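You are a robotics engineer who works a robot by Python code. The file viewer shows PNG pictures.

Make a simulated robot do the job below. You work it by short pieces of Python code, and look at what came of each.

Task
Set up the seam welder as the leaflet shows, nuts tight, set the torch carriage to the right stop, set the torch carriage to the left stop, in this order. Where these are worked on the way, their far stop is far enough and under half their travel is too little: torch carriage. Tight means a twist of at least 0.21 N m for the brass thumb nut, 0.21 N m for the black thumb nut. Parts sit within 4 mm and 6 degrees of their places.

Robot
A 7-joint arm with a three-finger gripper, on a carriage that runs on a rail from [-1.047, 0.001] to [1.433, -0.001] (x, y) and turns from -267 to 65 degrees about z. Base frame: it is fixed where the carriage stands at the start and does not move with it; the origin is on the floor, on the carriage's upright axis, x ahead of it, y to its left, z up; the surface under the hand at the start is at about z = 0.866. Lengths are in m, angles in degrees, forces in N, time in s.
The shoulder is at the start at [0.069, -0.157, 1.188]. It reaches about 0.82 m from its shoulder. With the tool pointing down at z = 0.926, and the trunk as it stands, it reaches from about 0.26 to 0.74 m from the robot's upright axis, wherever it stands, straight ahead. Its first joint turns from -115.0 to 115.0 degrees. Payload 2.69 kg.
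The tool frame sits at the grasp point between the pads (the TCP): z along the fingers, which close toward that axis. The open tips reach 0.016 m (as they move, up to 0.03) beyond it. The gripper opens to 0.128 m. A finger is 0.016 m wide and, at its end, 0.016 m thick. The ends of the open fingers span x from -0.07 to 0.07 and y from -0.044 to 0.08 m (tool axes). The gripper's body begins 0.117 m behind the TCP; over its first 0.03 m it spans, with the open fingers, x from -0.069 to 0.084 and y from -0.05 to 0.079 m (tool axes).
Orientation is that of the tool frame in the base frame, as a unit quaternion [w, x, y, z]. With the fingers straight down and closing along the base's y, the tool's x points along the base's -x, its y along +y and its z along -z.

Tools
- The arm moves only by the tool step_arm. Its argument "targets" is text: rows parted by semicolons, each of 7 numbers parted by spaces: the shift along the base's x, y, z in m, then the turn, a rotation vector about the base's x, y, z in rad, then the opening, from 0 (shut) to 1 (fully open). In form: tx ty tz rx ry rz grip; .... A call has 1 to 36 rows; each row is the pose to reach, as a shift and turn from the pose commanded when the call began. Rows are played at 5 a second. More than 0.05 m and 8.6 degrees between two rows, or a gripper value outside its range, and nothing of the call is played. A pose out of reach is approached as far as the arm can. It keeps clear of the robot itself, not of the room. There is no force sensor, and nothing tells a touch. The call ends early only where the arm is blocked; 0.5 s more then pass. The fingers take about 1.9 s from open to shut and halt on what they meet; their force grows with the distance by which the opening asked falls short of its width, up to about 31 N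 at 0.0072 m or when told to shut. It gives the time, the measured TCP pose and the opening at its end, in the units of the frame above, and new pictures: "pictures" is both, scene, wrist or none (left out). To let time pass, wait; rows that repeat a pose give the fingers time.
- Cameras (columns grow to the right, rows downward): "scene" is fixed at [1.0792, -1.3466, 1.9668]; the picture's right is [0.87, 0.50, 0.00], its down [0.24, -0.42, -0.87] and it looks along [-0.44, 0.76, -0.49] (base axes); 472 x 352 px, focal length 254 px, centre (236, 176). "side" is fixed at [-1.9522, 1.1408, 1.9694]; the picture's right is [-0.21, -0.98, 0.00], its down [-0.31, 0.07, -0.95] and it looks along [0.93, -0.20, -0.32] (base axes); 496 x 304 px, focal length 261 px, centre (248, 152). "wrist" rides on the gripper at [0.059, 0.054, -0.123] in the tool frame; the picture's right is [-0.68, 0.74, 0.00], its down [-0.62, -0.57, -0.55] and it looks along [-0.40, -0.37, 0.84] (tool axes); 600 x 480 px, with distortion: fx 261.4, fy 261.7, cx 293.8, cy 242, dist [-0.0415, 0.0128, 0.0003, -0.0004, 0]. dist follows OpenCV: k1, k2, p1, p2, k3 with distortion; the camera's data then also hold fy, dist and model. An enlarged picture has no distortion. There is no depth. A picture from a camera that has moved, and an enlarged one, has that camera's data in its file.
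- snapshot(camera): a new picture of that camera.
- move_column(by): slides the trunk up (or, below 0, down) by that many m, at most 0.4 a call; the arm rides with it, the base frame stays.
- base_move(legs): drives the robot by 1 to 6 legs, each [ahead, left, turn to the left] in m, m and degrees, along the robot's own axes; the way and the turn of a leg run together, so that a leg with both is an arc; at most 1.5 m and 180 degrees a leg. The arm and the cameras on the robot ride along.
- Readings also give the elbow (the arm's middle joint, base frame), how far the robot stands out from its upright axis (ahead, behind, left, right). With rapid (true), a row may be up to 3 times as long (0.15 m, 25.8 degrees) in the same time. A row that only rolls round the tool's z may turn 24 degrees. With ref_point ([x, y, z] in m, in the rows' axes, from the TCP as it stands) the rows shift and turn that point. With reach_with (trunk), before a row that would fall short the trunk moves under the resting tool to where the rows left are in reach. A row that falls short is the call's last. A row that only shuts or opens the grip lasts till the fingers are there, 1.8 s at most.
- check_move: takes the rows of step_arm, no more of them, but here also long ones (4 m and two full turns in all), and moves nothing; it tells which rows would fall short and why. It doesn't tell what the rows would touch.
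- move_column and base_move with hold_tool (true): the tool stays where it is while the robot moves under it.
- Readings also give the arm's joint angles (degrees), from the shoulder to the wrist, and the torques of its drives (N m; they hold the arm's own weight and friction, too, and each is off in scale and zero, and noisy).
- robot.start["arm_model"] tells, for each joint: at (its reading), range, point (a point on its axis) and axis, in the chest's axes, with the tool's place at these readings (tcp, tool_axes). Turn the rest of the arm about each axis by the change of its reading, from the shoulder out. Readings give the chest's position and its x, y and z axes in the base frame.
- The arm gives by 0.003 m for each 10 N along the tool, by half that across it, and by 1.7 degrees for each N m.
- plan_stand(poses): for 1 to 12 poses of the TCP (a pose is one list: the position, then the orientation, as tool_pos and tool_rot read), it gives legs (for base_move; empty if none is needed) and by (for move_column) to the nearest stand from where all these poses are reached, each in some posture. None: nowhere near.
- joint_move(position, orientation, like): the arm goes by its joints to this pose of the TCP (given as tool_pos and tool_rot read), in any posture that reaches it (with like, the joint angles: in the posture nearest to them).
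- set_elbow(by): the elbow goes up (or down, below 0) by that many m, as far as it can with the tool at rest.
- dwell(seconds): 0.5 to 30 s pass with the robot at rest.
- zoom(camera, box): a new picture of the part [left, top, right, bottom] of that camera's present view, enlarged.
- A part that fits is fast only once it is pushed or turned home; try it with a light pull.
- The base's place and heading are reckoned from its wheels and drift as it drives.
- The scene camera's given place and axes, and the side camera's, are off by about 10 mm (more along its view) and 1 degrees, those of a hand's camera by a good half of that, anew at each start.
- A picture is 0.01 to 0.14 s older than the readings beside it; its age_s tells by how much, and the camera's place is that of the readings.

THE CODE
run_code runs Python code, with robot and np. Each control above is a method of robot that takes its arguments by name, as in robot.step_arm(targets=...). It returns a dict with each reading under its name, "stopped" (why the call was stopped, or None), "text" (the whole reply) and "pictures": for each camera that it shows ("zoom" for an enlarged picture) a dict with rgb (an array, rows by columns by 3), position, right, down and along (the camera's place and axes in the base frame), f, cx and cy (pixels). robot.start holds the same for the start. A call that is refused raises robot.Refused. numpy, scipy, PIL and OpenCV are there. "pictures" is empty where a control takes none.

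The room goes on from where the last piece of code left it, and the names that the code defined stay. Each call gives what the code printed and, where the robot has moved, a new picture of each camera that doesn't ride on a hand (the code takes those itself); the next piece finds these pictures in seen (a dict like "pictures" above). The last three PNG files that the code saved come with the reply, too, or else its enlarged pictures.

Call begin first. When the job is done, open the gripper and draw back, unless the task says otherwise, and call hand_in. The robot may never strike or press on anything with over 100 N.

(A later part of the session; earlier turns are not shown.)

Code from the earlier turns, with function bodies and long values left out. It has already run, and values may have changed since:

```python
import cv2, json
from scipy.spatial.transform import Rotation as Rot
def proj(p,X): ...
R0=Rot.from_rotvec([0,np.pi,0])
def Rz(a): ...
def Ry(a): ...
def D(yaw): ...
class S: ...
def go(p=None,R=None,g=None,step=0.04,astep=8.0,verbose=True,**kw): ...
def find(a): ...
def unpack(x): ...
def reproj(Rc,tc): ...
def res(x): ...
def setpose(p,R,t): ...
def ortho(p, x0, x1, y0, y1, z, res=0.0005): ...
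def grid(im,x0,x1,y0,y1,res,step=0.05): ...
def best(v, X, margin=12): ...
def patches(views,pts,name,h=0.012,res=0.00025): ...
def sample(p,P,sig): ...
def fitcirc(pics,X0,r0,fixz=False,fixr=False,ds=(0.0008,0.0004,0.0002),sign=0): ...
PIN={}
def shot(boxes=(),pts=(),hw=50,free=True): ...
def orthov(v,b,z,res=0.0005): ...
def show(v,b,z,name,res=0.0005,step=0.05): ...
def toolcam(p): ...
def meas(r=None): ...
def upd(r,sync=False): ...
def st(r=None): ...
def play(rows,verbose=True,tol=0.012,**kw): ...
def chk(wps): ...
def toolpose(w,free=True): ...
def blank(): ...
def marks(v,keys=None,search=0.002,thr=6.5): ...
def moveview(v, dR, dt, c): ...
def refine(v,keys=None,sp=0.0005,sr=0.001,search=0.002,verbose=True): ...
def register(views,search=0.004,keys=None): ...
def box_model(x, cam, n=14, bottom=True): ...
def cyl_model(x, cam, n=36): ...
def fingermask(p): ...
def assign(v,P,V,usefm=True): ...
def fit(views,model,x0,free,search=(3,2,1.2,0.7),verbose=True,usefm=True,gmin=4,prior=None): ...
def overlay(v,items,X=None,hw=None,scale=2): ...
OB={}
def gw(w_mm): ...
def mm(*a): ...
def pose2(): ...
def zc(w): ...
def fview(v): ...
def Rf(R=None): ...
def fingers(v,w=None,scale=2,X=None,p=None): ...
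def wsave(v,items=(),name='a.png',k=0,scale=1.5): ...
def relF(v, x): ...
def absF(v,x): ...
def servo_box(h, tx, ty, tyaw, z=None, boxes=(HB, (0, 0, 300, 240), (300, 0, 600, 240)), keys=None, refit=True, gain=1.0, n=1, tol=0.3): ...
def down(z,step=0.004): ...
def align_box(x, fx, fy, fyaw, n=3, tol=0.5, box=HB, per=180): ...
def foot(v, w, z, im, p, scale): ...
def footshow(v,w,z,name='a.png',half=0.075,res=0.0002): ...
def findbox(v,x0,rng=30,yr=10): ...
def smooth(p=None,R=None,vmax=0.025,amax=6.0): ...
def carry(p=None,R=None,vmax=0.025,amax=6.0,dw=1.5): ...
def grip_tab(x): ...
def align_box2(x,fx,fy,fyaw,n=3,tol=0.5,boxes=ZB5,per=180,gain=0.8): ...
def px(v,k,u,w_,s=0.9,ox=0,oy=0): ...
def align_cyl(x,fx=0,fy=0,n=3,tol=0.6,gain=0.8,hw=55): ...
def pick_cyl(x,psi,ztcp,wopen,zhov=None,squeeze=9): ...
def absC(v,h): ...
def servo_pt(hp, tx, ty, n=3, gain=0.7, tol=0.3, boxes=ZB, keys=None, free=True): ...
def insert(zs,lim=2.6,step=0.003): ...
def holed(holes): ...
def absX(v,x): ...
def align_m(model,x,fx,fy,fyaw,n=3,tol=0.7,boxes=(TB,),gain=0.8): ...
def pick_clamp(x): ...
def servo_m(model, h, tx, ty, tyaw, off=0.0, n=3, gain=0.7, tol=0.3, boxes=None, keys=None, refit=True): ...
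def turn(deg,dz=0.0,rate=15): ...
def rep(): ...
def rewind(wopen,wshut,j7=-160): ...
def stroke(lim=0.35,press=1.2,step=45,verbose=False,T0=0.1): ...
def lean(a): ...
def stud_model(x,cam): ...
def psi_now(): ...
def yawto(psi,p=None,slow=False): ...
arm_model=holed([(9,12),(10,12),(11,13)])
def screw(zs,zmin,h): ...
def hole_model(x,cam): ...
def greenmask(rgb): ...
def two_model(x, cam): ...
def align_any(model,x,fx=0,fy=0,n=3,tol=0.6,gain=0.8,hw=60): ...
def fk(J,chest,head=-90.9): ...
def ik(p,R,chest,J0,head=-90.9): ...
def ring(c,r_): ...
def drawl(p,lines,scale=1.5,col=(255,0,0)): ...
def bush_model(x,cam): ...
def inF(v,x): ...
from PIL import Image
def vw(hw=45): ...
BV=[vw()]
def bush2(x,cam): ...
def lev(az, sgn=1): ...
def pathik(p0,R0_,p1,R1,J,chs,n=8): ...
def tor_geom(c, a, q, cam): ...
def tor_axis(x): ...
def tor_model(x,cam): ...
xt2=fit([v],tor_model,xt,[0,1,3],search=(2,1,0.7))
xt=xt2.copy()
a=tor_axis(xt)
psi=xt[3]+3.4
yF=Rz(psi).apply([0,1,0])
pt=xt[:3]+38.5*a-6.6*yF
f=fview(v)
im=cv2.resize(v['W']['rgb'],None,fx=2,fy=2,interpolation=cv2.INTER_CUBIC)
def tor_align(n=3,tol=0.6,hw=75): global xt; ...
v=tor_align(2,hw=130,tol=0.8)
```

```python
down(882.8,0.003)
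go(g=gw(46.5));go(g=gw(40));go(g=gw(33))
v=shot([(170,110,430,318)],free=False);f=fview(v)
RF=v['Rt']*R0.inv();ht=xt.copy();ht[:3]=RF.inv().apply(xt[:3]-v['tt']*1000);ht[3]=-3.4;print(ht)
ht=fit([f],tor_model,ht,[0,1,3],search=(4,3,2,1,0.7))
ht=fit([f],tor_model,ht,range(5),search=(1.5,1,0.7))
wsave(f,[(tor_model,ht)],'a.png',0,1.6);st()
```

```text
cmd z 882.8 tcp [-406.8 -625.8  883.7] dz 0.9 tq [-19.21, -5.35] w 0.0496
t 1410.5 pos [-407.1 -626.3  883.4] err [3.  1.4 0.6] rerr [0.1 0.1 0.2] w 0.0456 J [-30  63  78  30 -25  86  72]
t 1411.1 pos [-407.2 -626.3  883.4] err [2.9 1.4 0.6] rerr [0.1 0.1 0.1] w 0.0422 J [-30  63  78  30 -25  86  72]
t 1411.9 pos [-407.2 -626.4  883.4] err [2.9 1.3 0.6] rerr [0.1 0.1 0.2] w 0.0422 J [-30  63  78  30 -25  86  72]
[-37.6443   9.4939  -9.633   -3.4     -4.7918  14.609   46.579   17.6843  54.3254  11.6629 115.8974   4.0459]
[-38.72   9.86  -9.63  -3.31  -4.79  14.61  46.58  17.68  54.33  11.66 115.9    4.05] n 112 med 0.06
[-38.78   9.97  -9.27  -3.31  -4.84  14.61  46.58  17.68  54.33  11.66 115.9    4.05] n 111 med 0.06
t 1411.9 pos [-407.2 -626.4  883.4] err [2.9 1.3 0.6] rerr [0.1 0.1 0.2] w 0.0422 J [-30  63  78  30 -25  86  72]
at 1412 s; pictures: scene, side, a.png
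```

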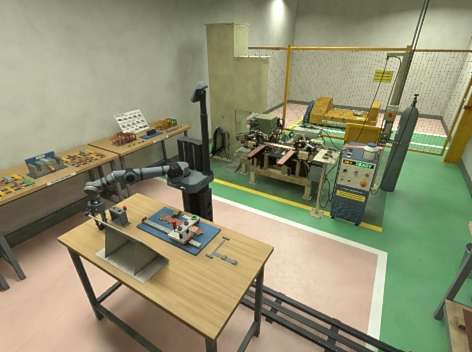

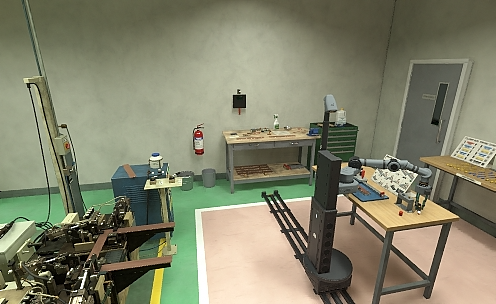

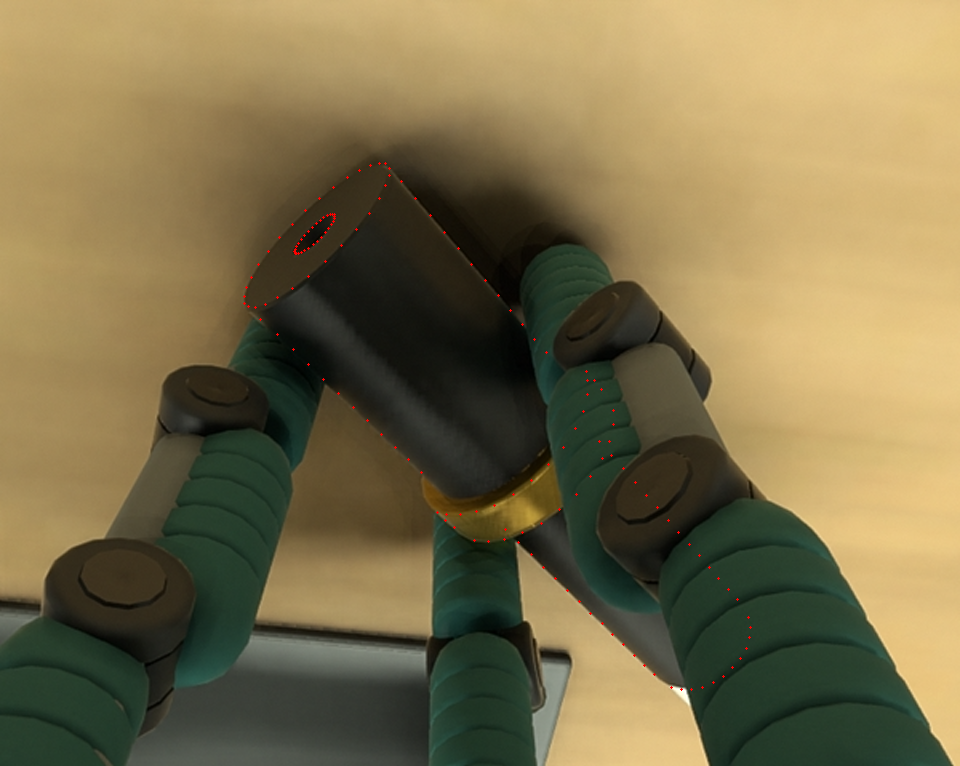

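```python
def tor_inhand(free=range(5)):
    global ht
    v=shot([(170,110,430,318)],free=False);f=fview(v);ht=fit([f],tor_model,ht,free,search=(3,2,1,0.7));return v,f
carry(S.p+[0,0,0.012],vmax=0.01);v,f=tor_inhand()
carry(S.p+[0,0,0.06],vmax=0.02);v,f=tor_inhand()
carry(np.r_[S.p[:2],1.08],vmax=0.025);v,f=tor_inhand()
wsave(f,[(tor_model,ht)],'a.png',0,1.6);st()
```

```text
[-38.7    9.89  -9.44  -3.3   -4.73  14.61  46.58  17.68  54.33  11.66 115.9    4.05] n 110 med 0.04
[-38.69   9.71  -9.5   -3.17  -4.7   14.61  46.58  17.68  54.33  11.66 115.9    4.05] n 116 med 0.05
[-38.65   9.73  -9.7   -3.24  -4.71  14.61  46.58  17.68  54.33  11.66 115.9    4.05] n 106 med 0.05
t 1416.1 pos [-407.  -627.4 1081.3] err [3.1 0.3 1.3] rerr [ 0.1 -0.   0.2] w 0.0422 J [-11  40  52  34 -38 114  62]
at 1416 s; pictures: scene, side, a.png
```

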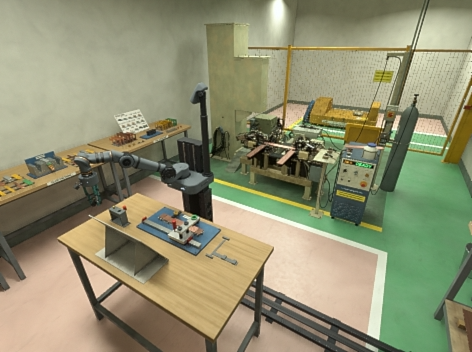

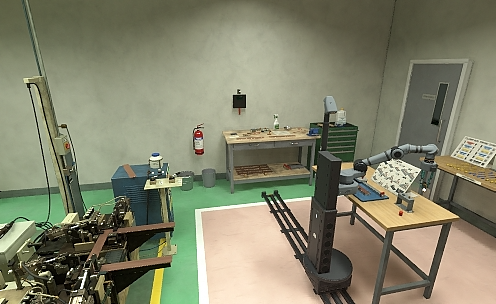

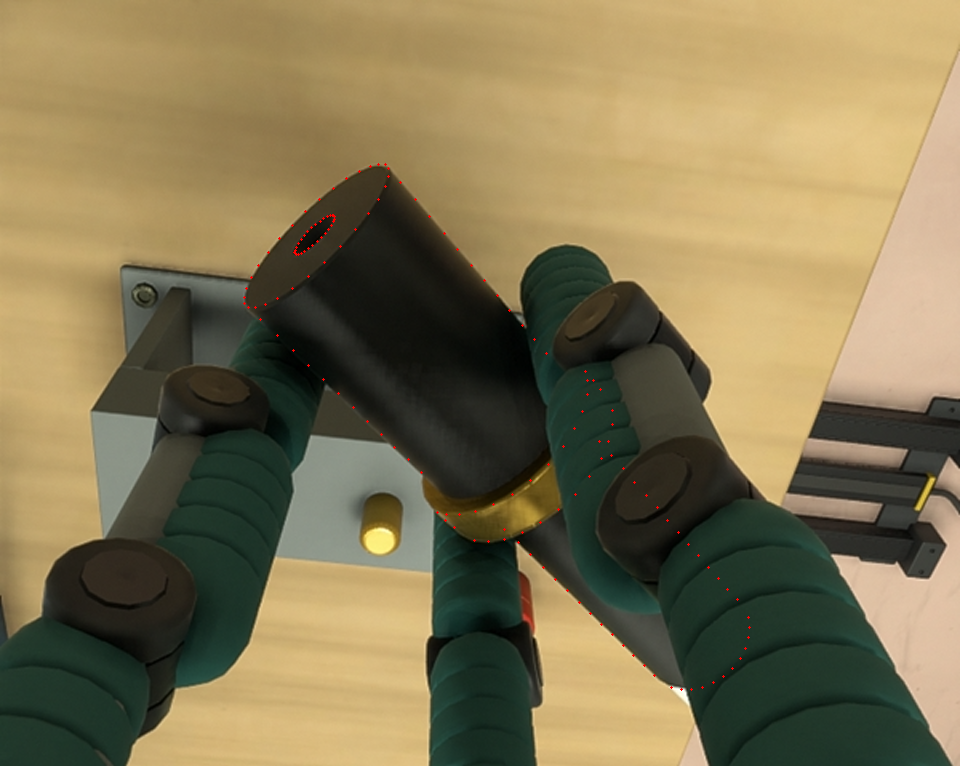

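```python
ht[:3]=[-38.55,9.3,-10.6];aF=tor_axis(ht)
def torR(az=0):
    R=lev(az)*R0.inv();aw=R.apply(aF);ax=np.cross(aw,[0,0,-1.]);return Rot.from_rotvec(ax/np.linalg.norm(ax)*np.arcsin(np.linalg.norm(ax)))*R*R0
RT=torR(0);print((RT*R0.inv()).apply(aF))
tipF=ht[:3]+152*aF
def torP(x,y,ztip,R): return (np.array([x,y,ztip])-(R*R0.inv()).apply(tipF))/1000
pH=torP(172.6,-355,1040,RT);print(pH,tipF)
w1=(mm(-260,-450,1150),D(180));w2=(mm(-40,-400,1160),Ry(-45)*D(180));w3=(pH,RT)
chk([w1,w2,w3,(torP(172.6,-355,920,RT),RT)])
J=np.array(S.last['joint angles'],float);ch=np.array(S.last['chest position']);p,R=S.p,S.R
for p1,R1 in [w1,w2,w3,(torP(172.6,-355,920,RT),RT)]:
    J,e=pathik(p,R,p1,R1,J,ch);p,R=p1,R1;print(np.round(J),round(e,1),np.round(fk(J,ch)[2][[3,5]]*1000).tolist())
```

```text
[-0. -0. -1.]
[ 0.1588 -0.3479  1.154 ] [112.6946   0.7338 -23.0771]
every row is in reach
[-53.  85.  16.  82. -30.  98.  27.] 0.0 [[-131.0, -253.0, 1430.0], [-260.0, -450.0, 1430.0]]
[-61.  95.  13. 105.  -1. 111.  10.] 0.0 [[-111.0, -218.0, 1437.0], [-238.0, -400.0, 1358.0]]
[-81.  98.  31. 133.  36. 110. -24.] 0.0 [[-91.0, -256.0, 1392.0], [-120.0, -347.0, 1177.0]]
[-82.  99.  57. 128.  42. 101. -39.] 0.0 [[-115.0, -331.0, 1292.0], [-120.0, -347.0, 1057.0]]
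at 1416 s; pictures: scene, side
```

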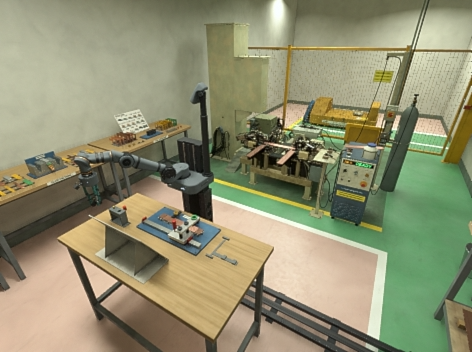

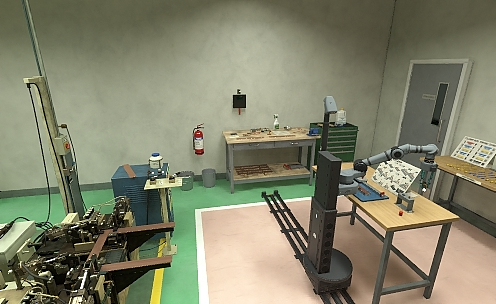

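```python
carry(*w1,vmax=0.025,amax=5);st()
carry(*w2,vmax=0.025,amax=5);st()
carry(*w3,vmax=0.02,amax=4);st()
h0=ht.copy();v,f=tor_inhand()
Image.fromarray(v['W']['rgb']).resize((1200,960)).save('a.png')
```

```text
t 1419.7 pos [-256.5 -450.  1149.7] err [ 3.5  0.  -0.3] rerr [0.2 0.1 0.3] w 0.0422 J [-55  87  18  80 -30  98  27]
t 1422.9 pos [ -39.  -399.8 1160.8] err [1.  0.2 0.8] rerr [0.3 0.3 0. ] w 0.0422 J [-60  94  12 105  -1 112  11]
t 1426.6 pos [ 161.9 -349.5 1154.4] err [ 3.  -1.7  0.4] rerr [-0.1  0.2  0.3] w 0.0422 J [-86 102  32 130  37 110 -22]
[-38.86  10.06  -8.24  -3.48  -5.76  14.61  46.58  17.68  54.33  11.66 115.9    4.05] n 92 med 0.05
at 1427 s; pictures: scene, side, a.png
```

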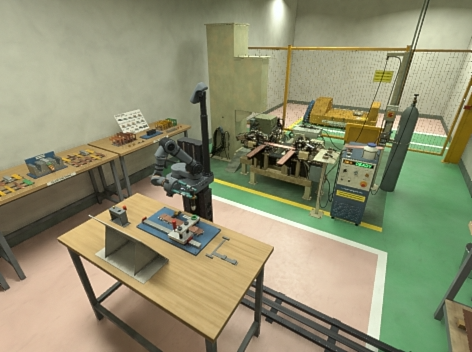

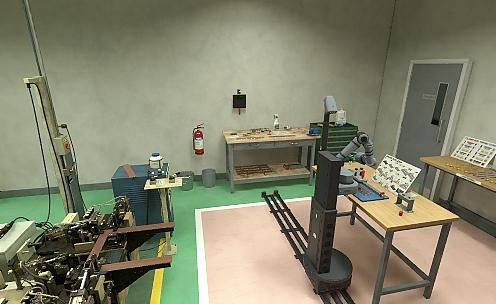

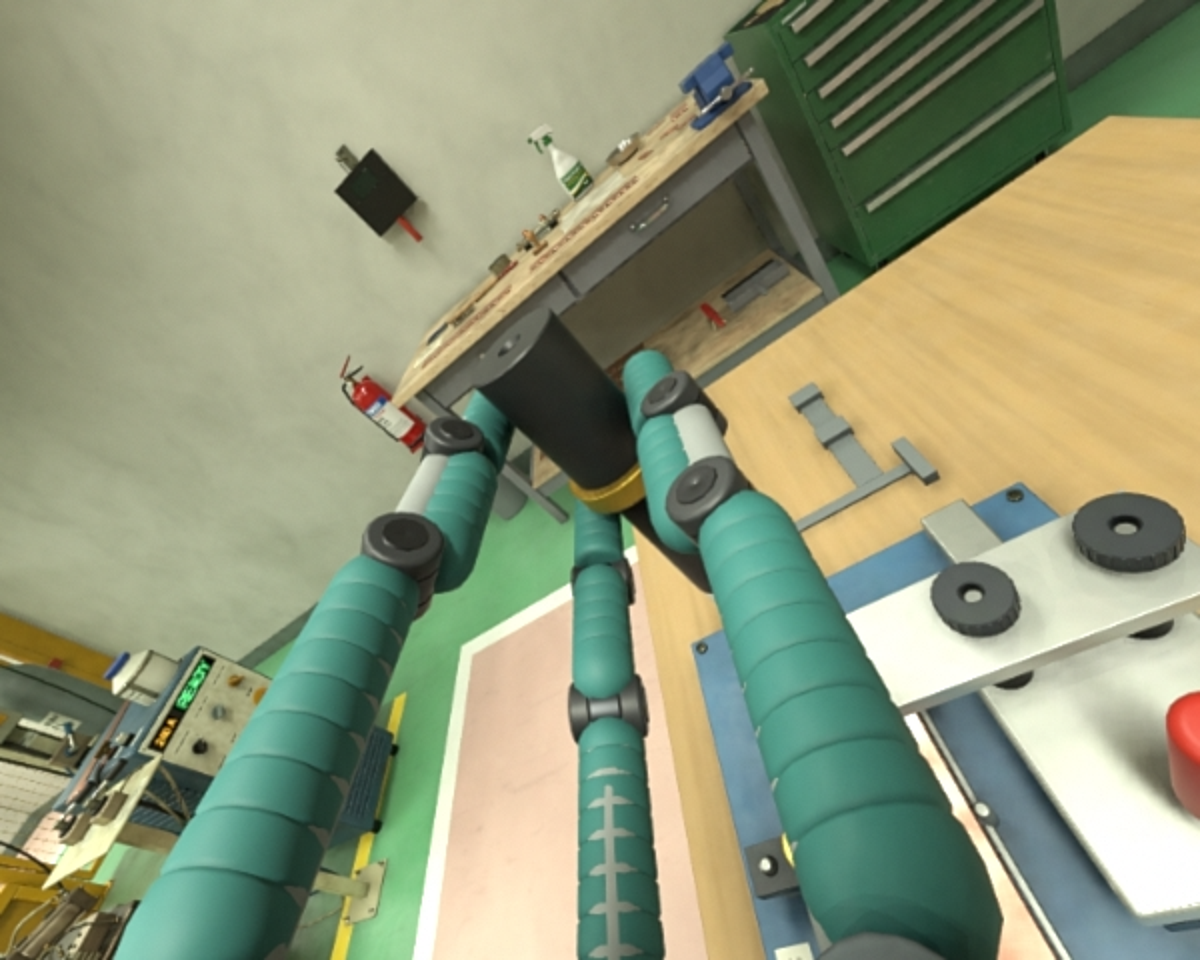

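```python
print({k:np.round(np.array(x)*1000,1).tolist() for k,x in PIN.items()}); print(OB['ARM'])
hprev=np.r_[-38.67,9.75,-9.55,-3.23,-4.71,ht[5:]]
i1=wsave(f,[(tor_model,hprev)],None,0,1.5)
ht=fit([f],tor_model,hprev,[0,2],search=(1,0.7))
i2=wsave(f,[(tor_model,ht)],None,0,1.5)
Image.fromarray(np.hstack([i1,i2])).save('a.png')
```

```text
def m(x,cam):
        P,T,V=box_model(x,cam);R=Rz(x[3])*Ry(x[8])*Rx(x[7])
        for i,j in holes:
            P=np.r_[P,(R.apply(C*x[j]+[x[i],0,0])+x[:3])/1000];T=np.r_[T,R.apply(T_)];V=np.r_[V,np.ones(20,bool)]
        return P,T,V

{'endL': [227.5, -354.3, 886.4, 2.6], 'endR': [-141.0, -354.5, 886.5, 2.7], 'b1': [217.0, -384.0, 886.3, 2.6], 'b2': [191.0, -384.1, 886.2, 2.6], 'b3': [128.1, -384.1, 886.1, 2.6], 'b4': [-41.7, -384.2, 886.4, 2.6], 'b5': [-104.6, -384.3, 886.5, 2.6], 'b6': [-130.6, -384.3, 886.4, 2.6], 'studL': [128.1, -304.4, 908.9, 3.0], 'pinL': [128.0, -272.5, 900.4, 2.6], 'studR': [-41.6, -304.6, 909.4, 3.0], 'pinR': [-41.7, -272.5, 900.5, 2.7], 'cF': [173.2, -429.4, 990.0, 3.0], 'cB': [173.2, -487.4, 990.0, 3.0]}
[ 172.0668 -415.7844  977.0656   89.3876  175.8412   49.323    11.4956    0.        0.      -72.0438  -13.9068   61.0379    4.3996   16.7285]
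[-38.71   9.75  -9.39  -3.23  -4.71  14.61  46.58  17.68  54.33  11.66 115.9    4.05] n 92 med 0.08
at 1427 s; pictures: a.png
```

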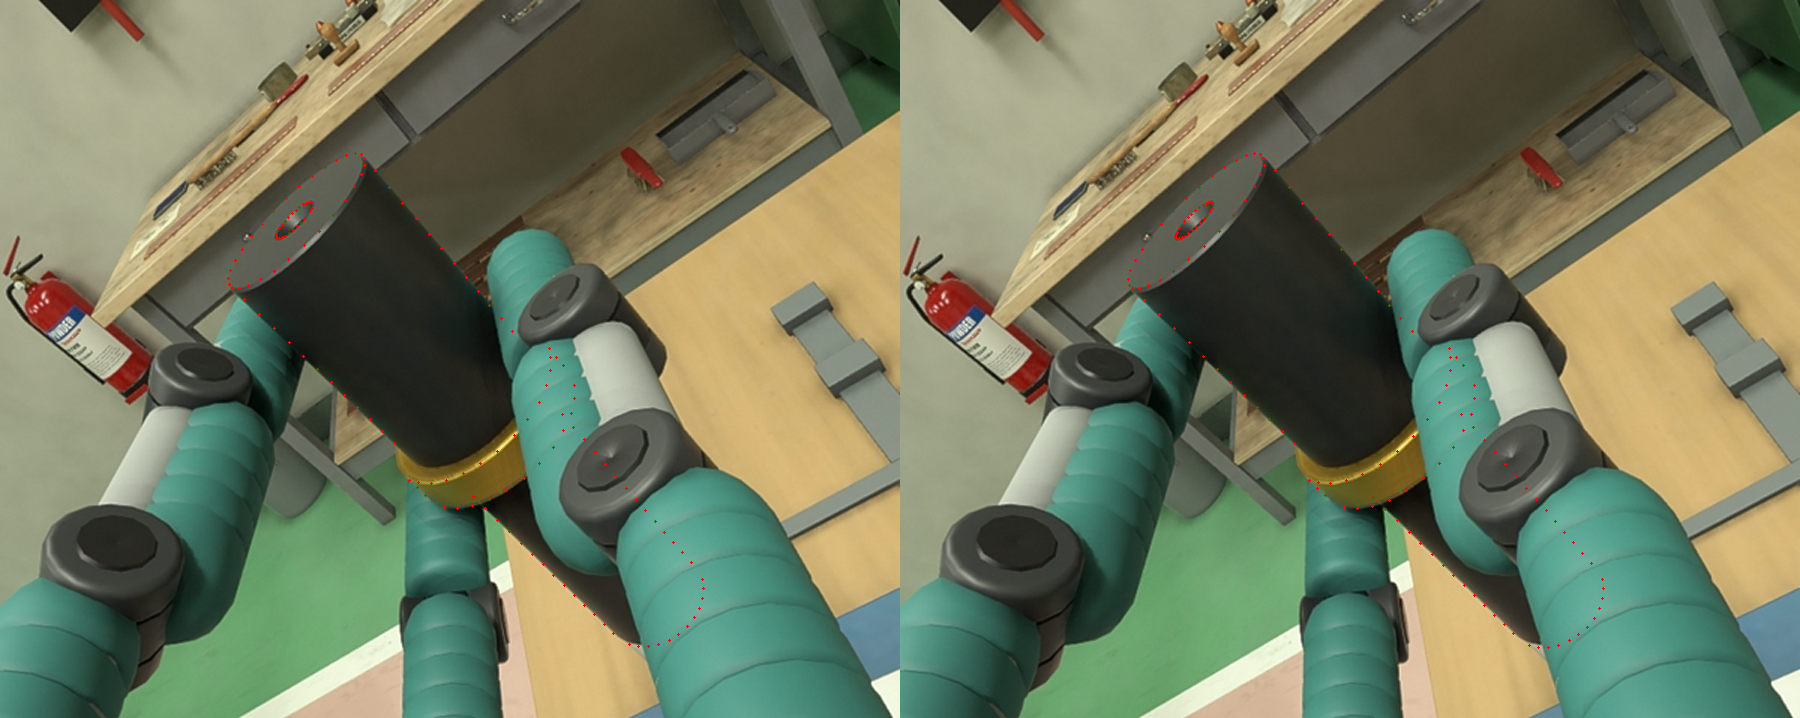

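```python
ARM=OB['ARM'].copy()
def nuts_model(x,cam):
    o=[cyl_model(np.r_[x[0],x[1],x[2],x[3],10,0,0,0],cam),cyl_model(np.r_[x[0]+x[4],x[1]+x[5],x[2],x[3],10,0,0,0],cam)]
    for P,T,V in o: V[72:]=False
    return tuple(np.concatenate([a[i] for a in o]) for i in range(3))
xa=fit(BV[:2],arm_model,ARM,[0,1,2,3],search=(2,1,0.6),usefm=False) 
def ref_model(x,cam):
    P,T,V=box_model(np.r_[ARM[:3]+x[:3],ARM[3:9]],cam);V=V&(P[:,1]<-0.385)&(P[:,1]>-0.5)
    o=[(P,T,V)]
    for y in (-429.4,-487.4):
        P,T,V=cyl_model(np.r_[172.2+x[0],y+x[1],990+x[2],3.0,1,0,0,0],cam);V[36:]=False;o.append((P,T,V))
    return tuple(np.concatenate([a[i] for a in o]) for i in range(3))
v=shot([(410,220,600,372),(430,330,600,466)],free=False)
xn=fit([v],nuts_model,np.array([172,-429.4,993,15.5,0,-58]),[0,1,3],search=(3,2,1,0.6),usefm=False)
xr=fit([v],ref_model,np.zeros(3),[0,1],search=(3,2,1,0.6),usefm=False)
i1=wsave(v,[(ref_model,xr),(nuts_model,xn)],'a.png',0,2.2)
print(v['tt'],S.p)
```

```text
[ 171.87 -415.85  977.13   89.32  175.84   49.32   11.5     0.      0.    -72.04  -13.91   61.04    4.4    16.73] n 215 med 0.14
[ 173.43 -429.49  993.     15.31    0.    -58.  ] n 68 med 0.09
[ 1.14 -0.02  0.  ] n 93 med 0.09
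[ 0.1624 -0.348   1.1551] [ 0.1588 -0.3479  1.154 ]
at 1427 s; pictures: a.png
```

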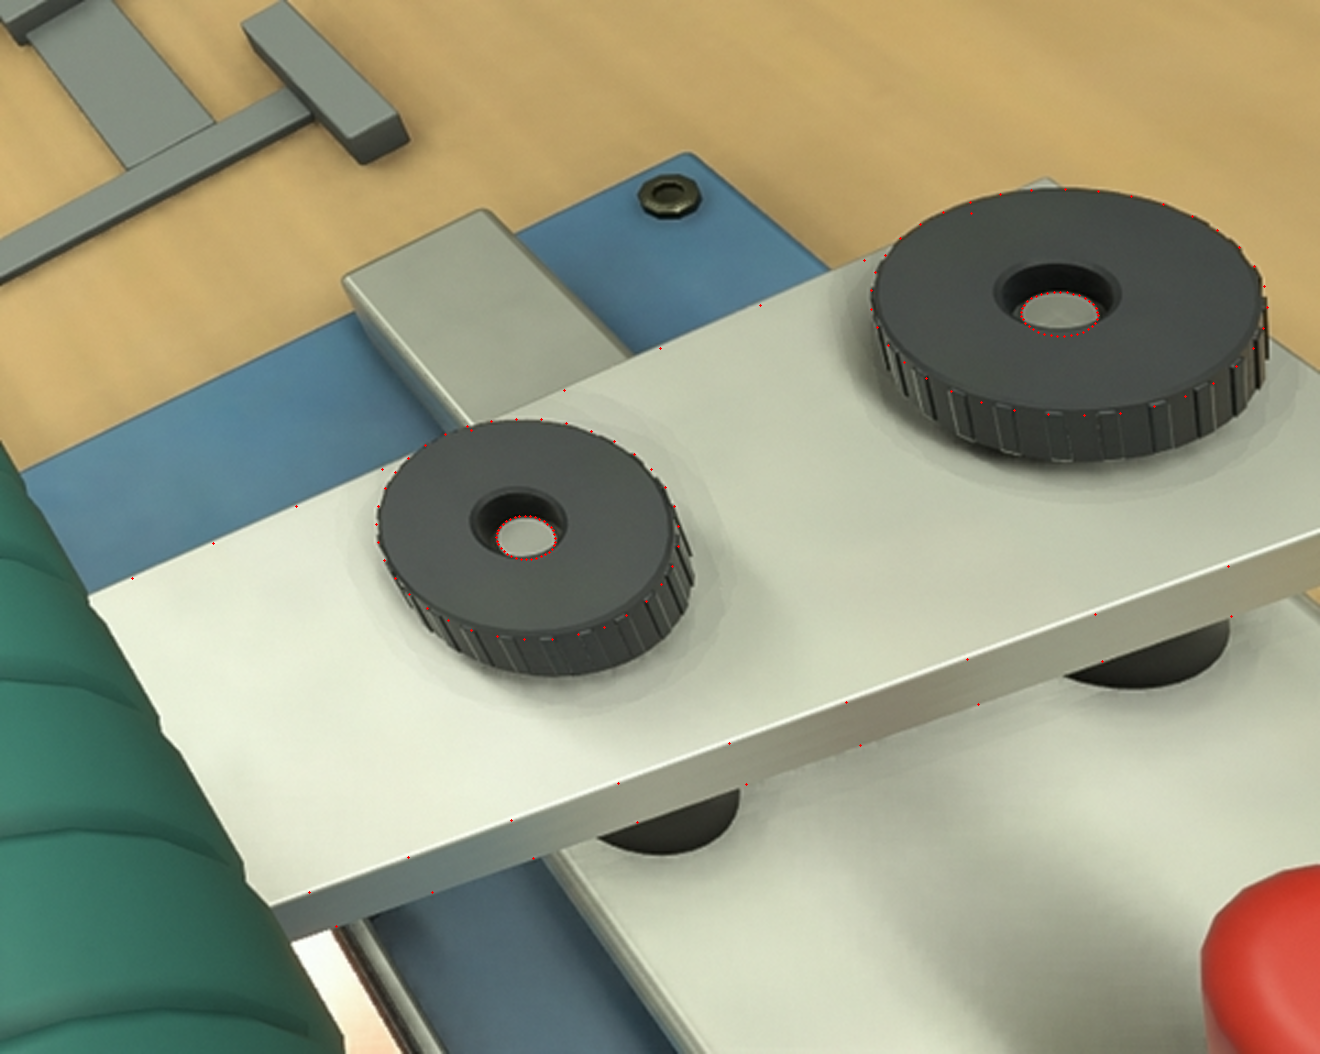

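```python
hT=ht.copy();hT[:3]=[-38.6,9.3,-10.6];aF=tor_axis(hT)
def tor_state():
    r=robot.snapshot(camera='wrist')
    v=shot([(170,110,430,318)],pts=[[0.172,-0.4294,0.985],[0.172,-0.47,0.985]],hw=75,free=False)
    xr=fit([v],ref_model,np.array([1.,0,0]),[0,1],search=(3,2,1,0.6),usefm=False,verbose=False)
    hh=fit([fview(v)],tor_model,ht,[0,2,3,4],search=(2,1,0.7),verbose=False)
    RF=v['Rt']*R0.inv();c=RF.apply(hT[:3])+v['tt']*1000;a=RF.apply(aF);s=(987-c[2])/a[2];P=c+s*a
    d=np.r_[OB['BUSH'][:2]+xr[:2]-P[:2],0]
    print('s %.1f'%s,'ref',np.round(xr[:2],2),'d',np.round(d[:2],2),'tilt',np.round(np.degrees(a[:2]),2),'inhand',np.round(hh[:5]-ht[:5],2),'w',S.last['gripper_width'],'dz %.1f'%((v['tt'][2]-S.p[2])*1000))
    return v,xr,d,a,s,P
def tor_servo(n=3,tol=0.4,gain=0.75):
    for it in range(n):
        v,xr,d,a,s,P=tor_state();rv=np.cross(a,[0,0,-1.])
        if np.linalg.norm(d)<tol and np.degrees(np.linalg.norm(rv))<0.35: break
        dR=Rot.from_rotvec(rv*gain);piv=P/1000-v['tt']
        carry(S.p+d*gain/1000+piv-dR.apply(piv),dR*S.R,vmax=0.01)
    return v,xr
v,xr=tor_servo(2)
carry(S.p+[0,0,-0.045],vmax=0.012);v,xr=tor_servo(3)
wsave(v,[(ref_model,xr)],'a.png',1,1.5);Image.fromarray(v['W']['rgb']).resize((1200,960)).save('b.png')
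```

```text
s 206.1 ref [ 1.17 -0.02] d [-1.86  0.06] tilt [-0.2  -0.02] inhand [-0.08  0.    0.42  0.16 -0.14] w 0.0422 dz 1.1
s 206.2 ref [ 0.91 -0.62] d [ 0.28 -0.81] tilt [-0.2  -0.03] inhand [-0.08  0.    0.44  0.15 -0.16] w 0.0422 dz 1.2
s 160.6 ref [1.24 0.46] d [-1.47  0.77] tilt [ 0.41 -0.16] inhand [-0.08  0.    0.51  0.06 -0.46] w 0.0422 dz 0.5
s 160.7 ref [0.49 0.34] d [-0.13 -0.96] tilt [-0.15  0.28] inhand [-0.05  0.    0.3   0.17 -0.07] w 0.0422 dz 0.7
s 160.9 ref [0.31 0.18] d [0.1  0.66] tilt [ 0.11 -0.09] inhand [-0.05  0.    0.36  0.14 -0.2 ] w 0.0422 dz 0.8
at 1431 s; pictures: scene, side, a.png, b.png
```

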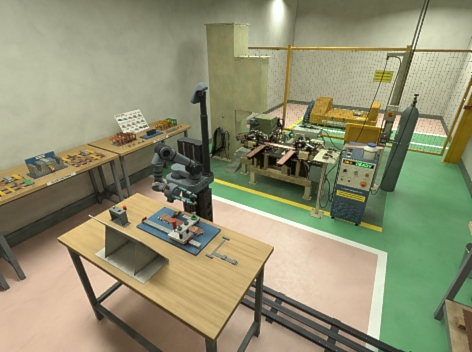

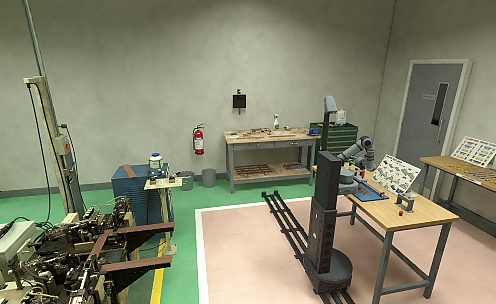

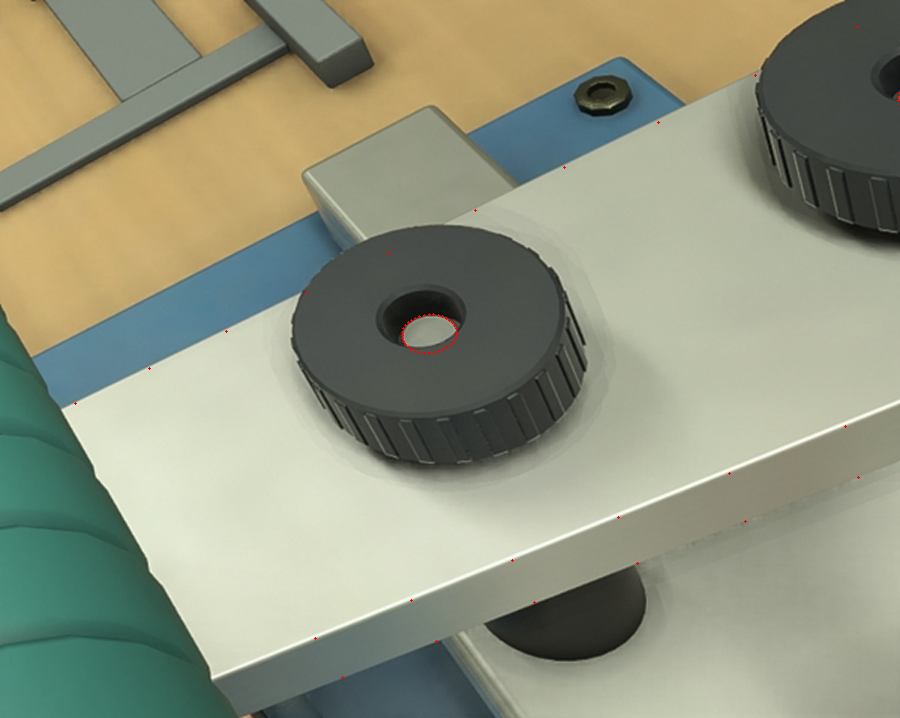

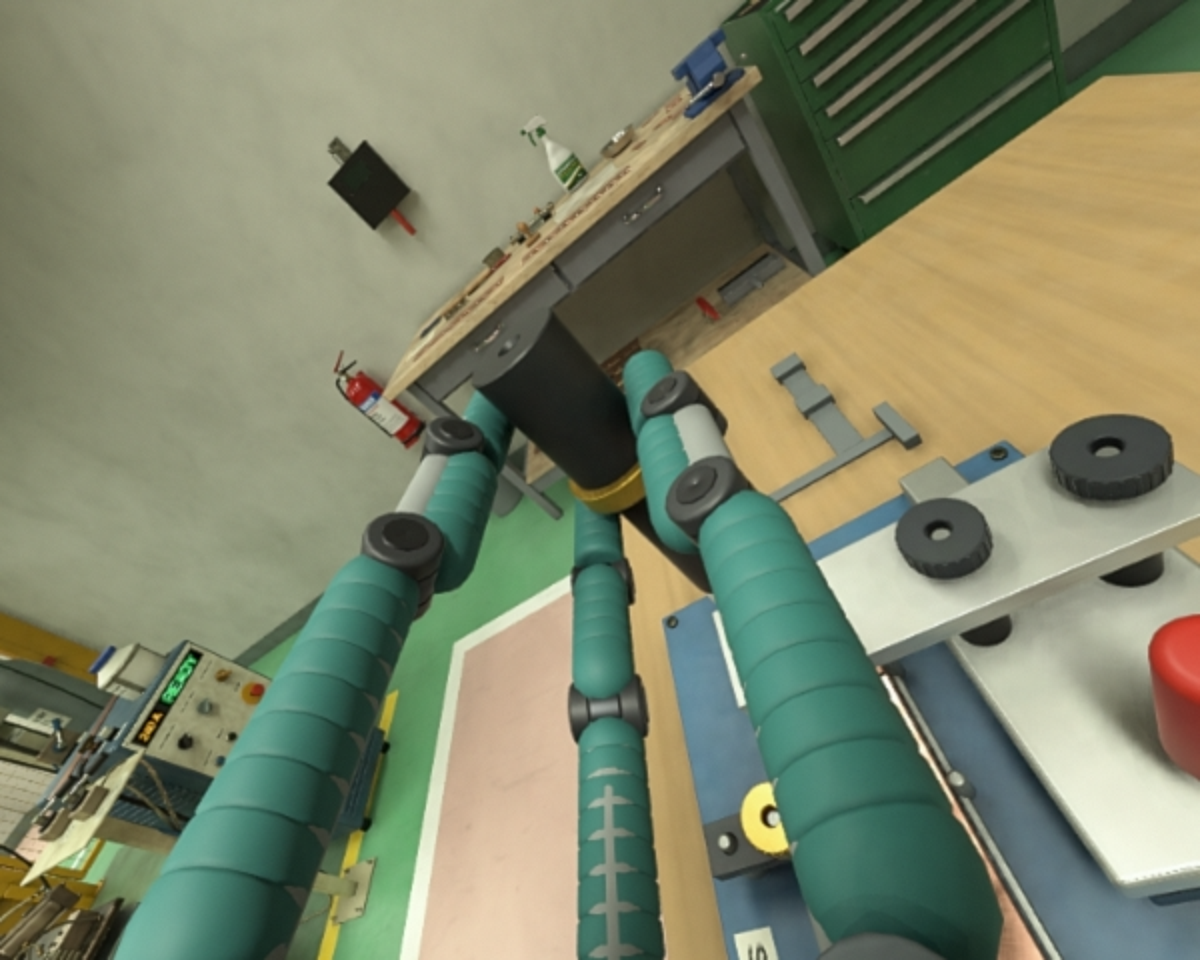

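```python
def ref_model(x,cam):
    P,T,V=box_model(np.r_[ARM[:3]+x[:3],ARM[3:9]],cam);V=V&(P[:,1]<-0.385)&(P[:,1]>-0.5)&(P[:,0]<0.17)
    P2,T2,V2=nuts_model(np.r_[172.29+x[0],-429.47+x[1],993+x[2],15.31,0,-58],cam)
    return np.r_[P,P2],np.r_[T,T2],np.r_[V,V2]
v,xr,d,a,s,P=tor_state()
for sT in (138,126):
    carry(S.p+[0,0,(sT-s)/1000],vmax=0.006);v,xr=tor_servo(2,tol=0.6,gain=0.6);v,xr,d,a,s,P=tor_state()
zz=robot.zoom(camera='scene',box=[155,180,225,240])['pictures']['zoom']['rgb'];Image.fromarray(zz).save('c.png')
wsave(v,[(ref_model,xr)],'a.png',1,1.2);Image.fromarray(v['W']['rgb']).resize((1200,960)).save('b.png')
```

```text
s 161.2 ref [1.29 0.27] d [0.59 0.14] tilt [ 0.09 -0.13] inhand [-0.05  0.    0.36  0.15 -0.17] w 0.0422 dz 1.1
s 137.2 ref [0.61 0.26] d [ 0.33 -0.66] tilt [ 0.12 -0.02] inhand [-0.06  0.    0.47  0.08 -0.39] w 0.0422 dz 0.4
s 137.5 ref [0.48 0.22] d [-0.04 -0.48] tilt [ 0.16 -0.03] inhand [-0.06  0.    0.46  0.14 -0.25] w 0.0422 dz 0.6
s 137.5 ref [0.47 0.23] d [-0.05 -0.47] tilt [ 0.16 -0.03] inhand [-0.05  0.    0.46  0.11 -0.34] w 0.0422 dz 0.6
s 126.1 ref [0.73 0.43] d [-0.63 -0.03] tilt [ 0.24 -0.1 ] inhand [-0.05  0.    0.47  0.08 -0.41] w 0.0422 dz 0.7
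s 126.2 ref [0.57 0.52] d [-0.74 -0.01] tilt [ 0.16 -0.05] inhand [-0.05  0.    0.47  0.1  -0.39] w 0.0422 dz 0.8
s 127.1 ref [ 1.69 -0.48] d [1.49 0.71] tilt [-0.42 -0.28] inhand [-0.05  0.    0.4   0.16 -0.18] w 0.0422 dz 1.7
at 1436 s; pictures: scene, side, c.png, a.png, b.png
```

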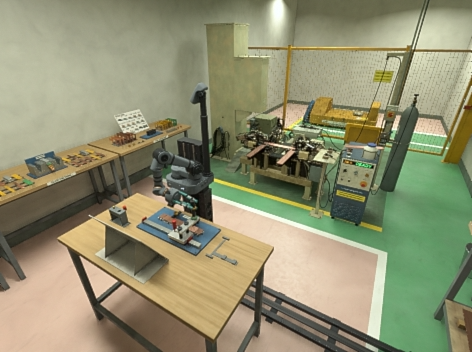

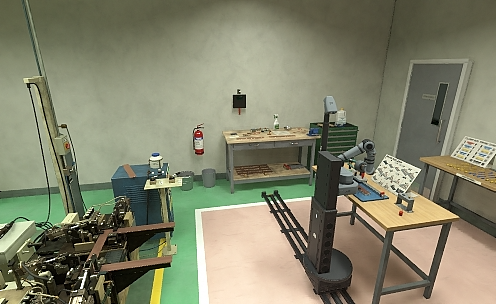

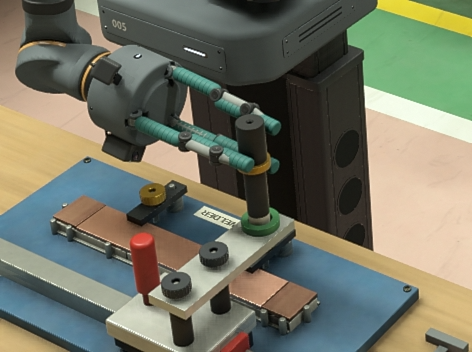

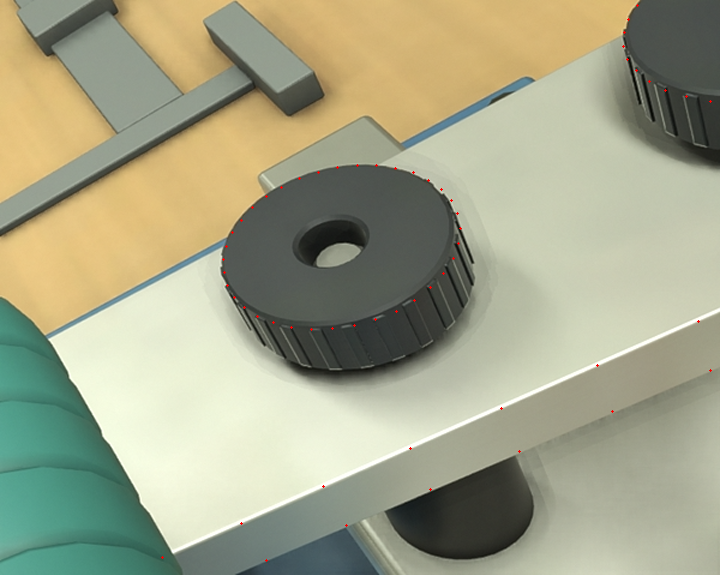

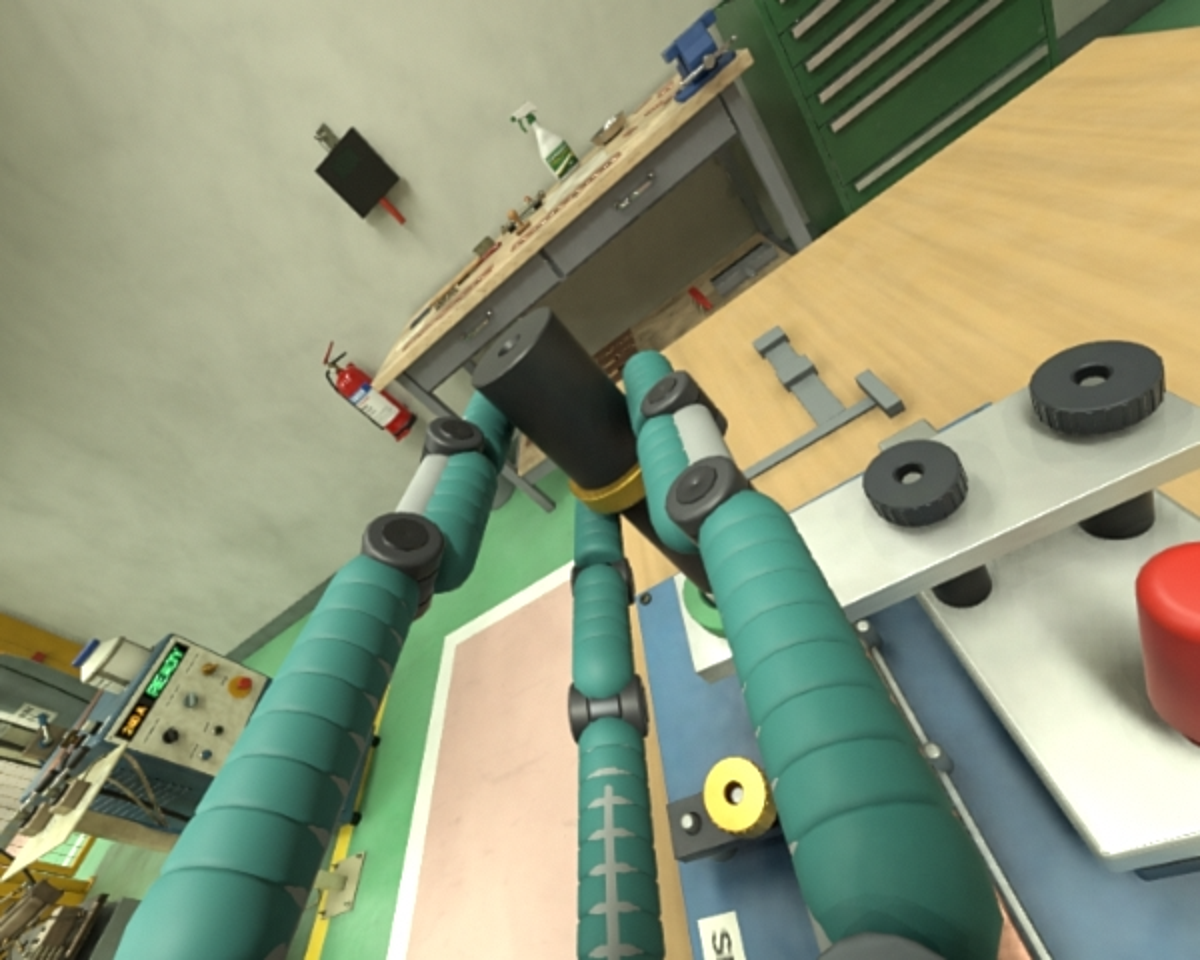

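```python
carry(S.p+[0.0003,0.0002,-0.005],vmax=0.004)
for i in range(6):
    v,xr,d,a,s,P=tor_state();dz=(v['tt'][2]-S.p[2])*1000;print('   tq',S.last['joint torques'])
    if dz>2.8 or s<97: break
    carry(S.p+np.r_[np.clip(d[:2]*0.3,-0.4,0.4)/1000,-0.005],vmax=0.004)
zz=robot.zoom(camera='scene',box=[160,190,220,240])['pictures']['zoom']['rgb'];Image.fromarray(zz).resize((944,704),Image.BICUBIC).save('c.png')
Image.fromarray(v['Z'][0]['rgb']).save('b.png')
```

```text
s 121.9 ref [1.31 0.65] d [0.84 0.54] tilt [-0.31 -0.32] inhand [-0.04  0.    0.48  0.1  -0.4 ] w 0.0422 dz 1.6
   tq [-0.01, 1.5, -13.07, -0.26, 0.35, 2.24, 0.05]
s 116.0 ref [0.2  0.39] d [0.12 0.4 ] tilt [-0.34 -0.24] inhand [-0.05  0.    0.46  0.11 -0.31] w 0.0422 dz 0.6
   tq [0.4, 0.95, -13.21, -0.12, 0.23, 2.23, 0.09]
s 110.3 ref [0.11 1.09] d [-0.19  0.22] tilt [-0.42 -0.32] inhand [-0.07  0.    0.41  0.2  -0.04] w 0.0422 dz -0.1
   tq [-0.37, 1.75, -12.71, 0.23, 0.14, 2.37, 0.05]
s 106.2 ref [ 0.27 -0.11] d [0.94 0.49] tilt [-0.37 -0.34] inhand [-0.06  0.    0.39  0.19 -0.04] w 0.0422 dz 0.8
   tq [0.22, 1.53, -13.3, 0.29, 0.14, 2.24, 0.09]
s 100.7 ref [0.56 0.92] d [-0.03 -0.64] tilt [-0.33 -0.29] inhand [-0.06  0.    0.49  0.2  -0.21] w 0.0422 dz 0.4
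   tq [0.46, 1.01, -12.85, -0.05, 0.12, 2.2, 0.1]
s 95.6 ref [0.53 0.06] d [0.05 0.13] tilt [-0.28 -0.3 ] inhand [-0.06  0.    0.4   0.27 -0.03] w 0.0422 dz 0.2
   tq [0.1, 1.53, -13.34, 0.51, 0.1, 2.25, 0.04]
at 1441 s; pictures: scene, side, c.png, b.png
```

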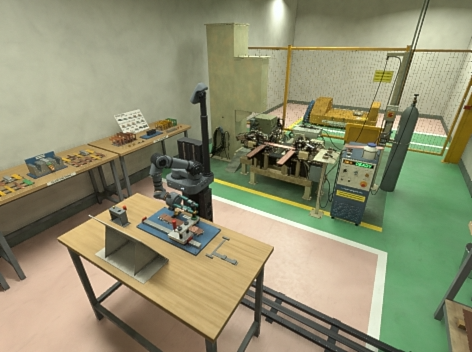

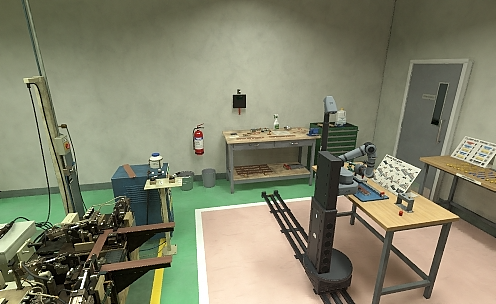

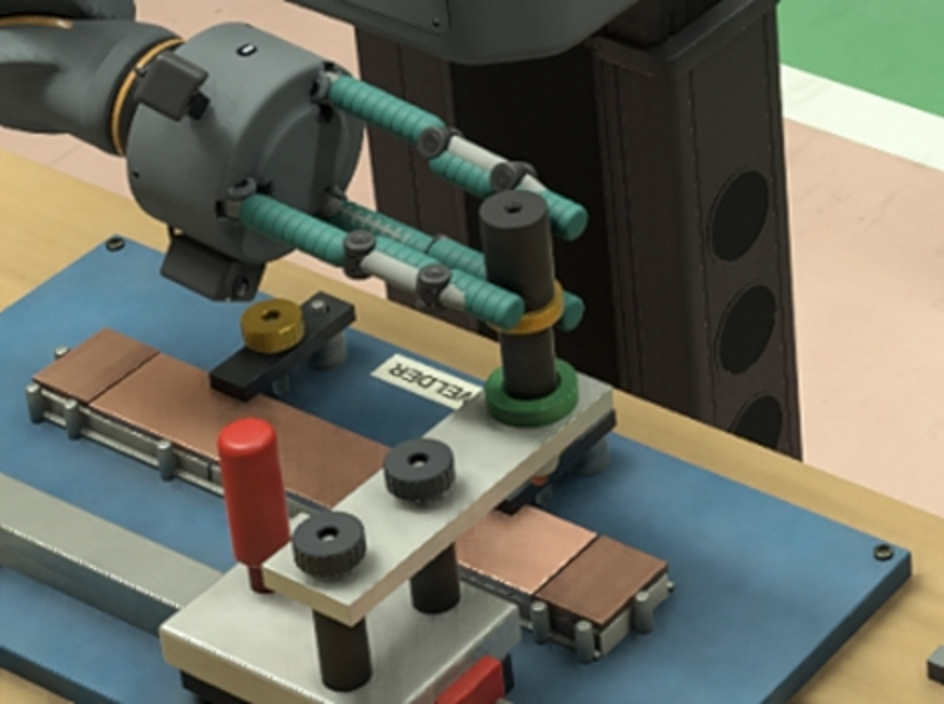

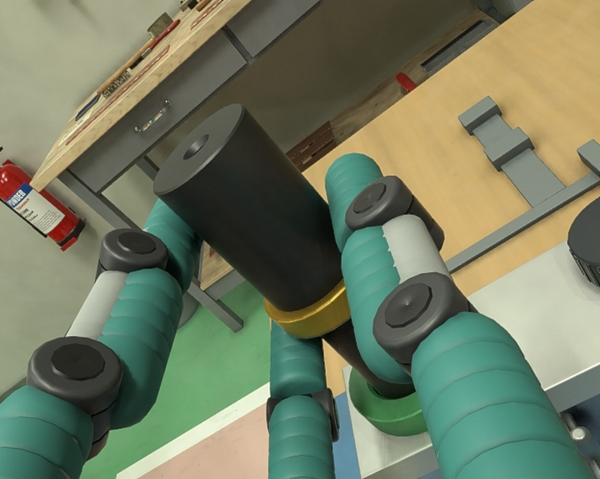

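```python
carry(S.p+[0,0,-0.007],vmax=0.004);v,xr,d,a,s,P=tor_state()
assert (v['tt'][2]-S.p[2])<0.002
ims=[]
for w,dy in [(43,0),(47,0.3),(51,0.4),(55,0.5),(59,0.5),(63,0.5),(67,0.5),(71,0.5)]:
    go(S.p+[0,dy/1000,0],g=gw(w),verbose=False)
    ims.append(robot.zoom(camera='scene',box=[178,198,208,228])['pictures']['zoom']['rgb'])
robot.dwell(seconds=0.5);st()
Image.fromarray(np.vstack([np.hstack(ims[:4]),np.hstack(ims[4:])])).save('c.png')
v=shot([(170,110,430,318)],free=False);Image.fromarray(v['Z'][0]['rgb']).save('b.png')
```

```text
s 89.3 ref [0.9  0.37] d [-0.56  0.17] tilt [-0.27 -0.27] inhand [-0.05  0.    0.37  0.27 -0.03] w 0.0422 dz 0.9
t 1447.5 pos [ 159.6 -344.4 1036.7] err [ 2.6  0.6 -0.7] rerr [0.  0.1 0.2] w 0.0707 J [-85 102  56 126  41 102 -37]
at 1448 s; pictures: scene, side, c.png, b.png
```

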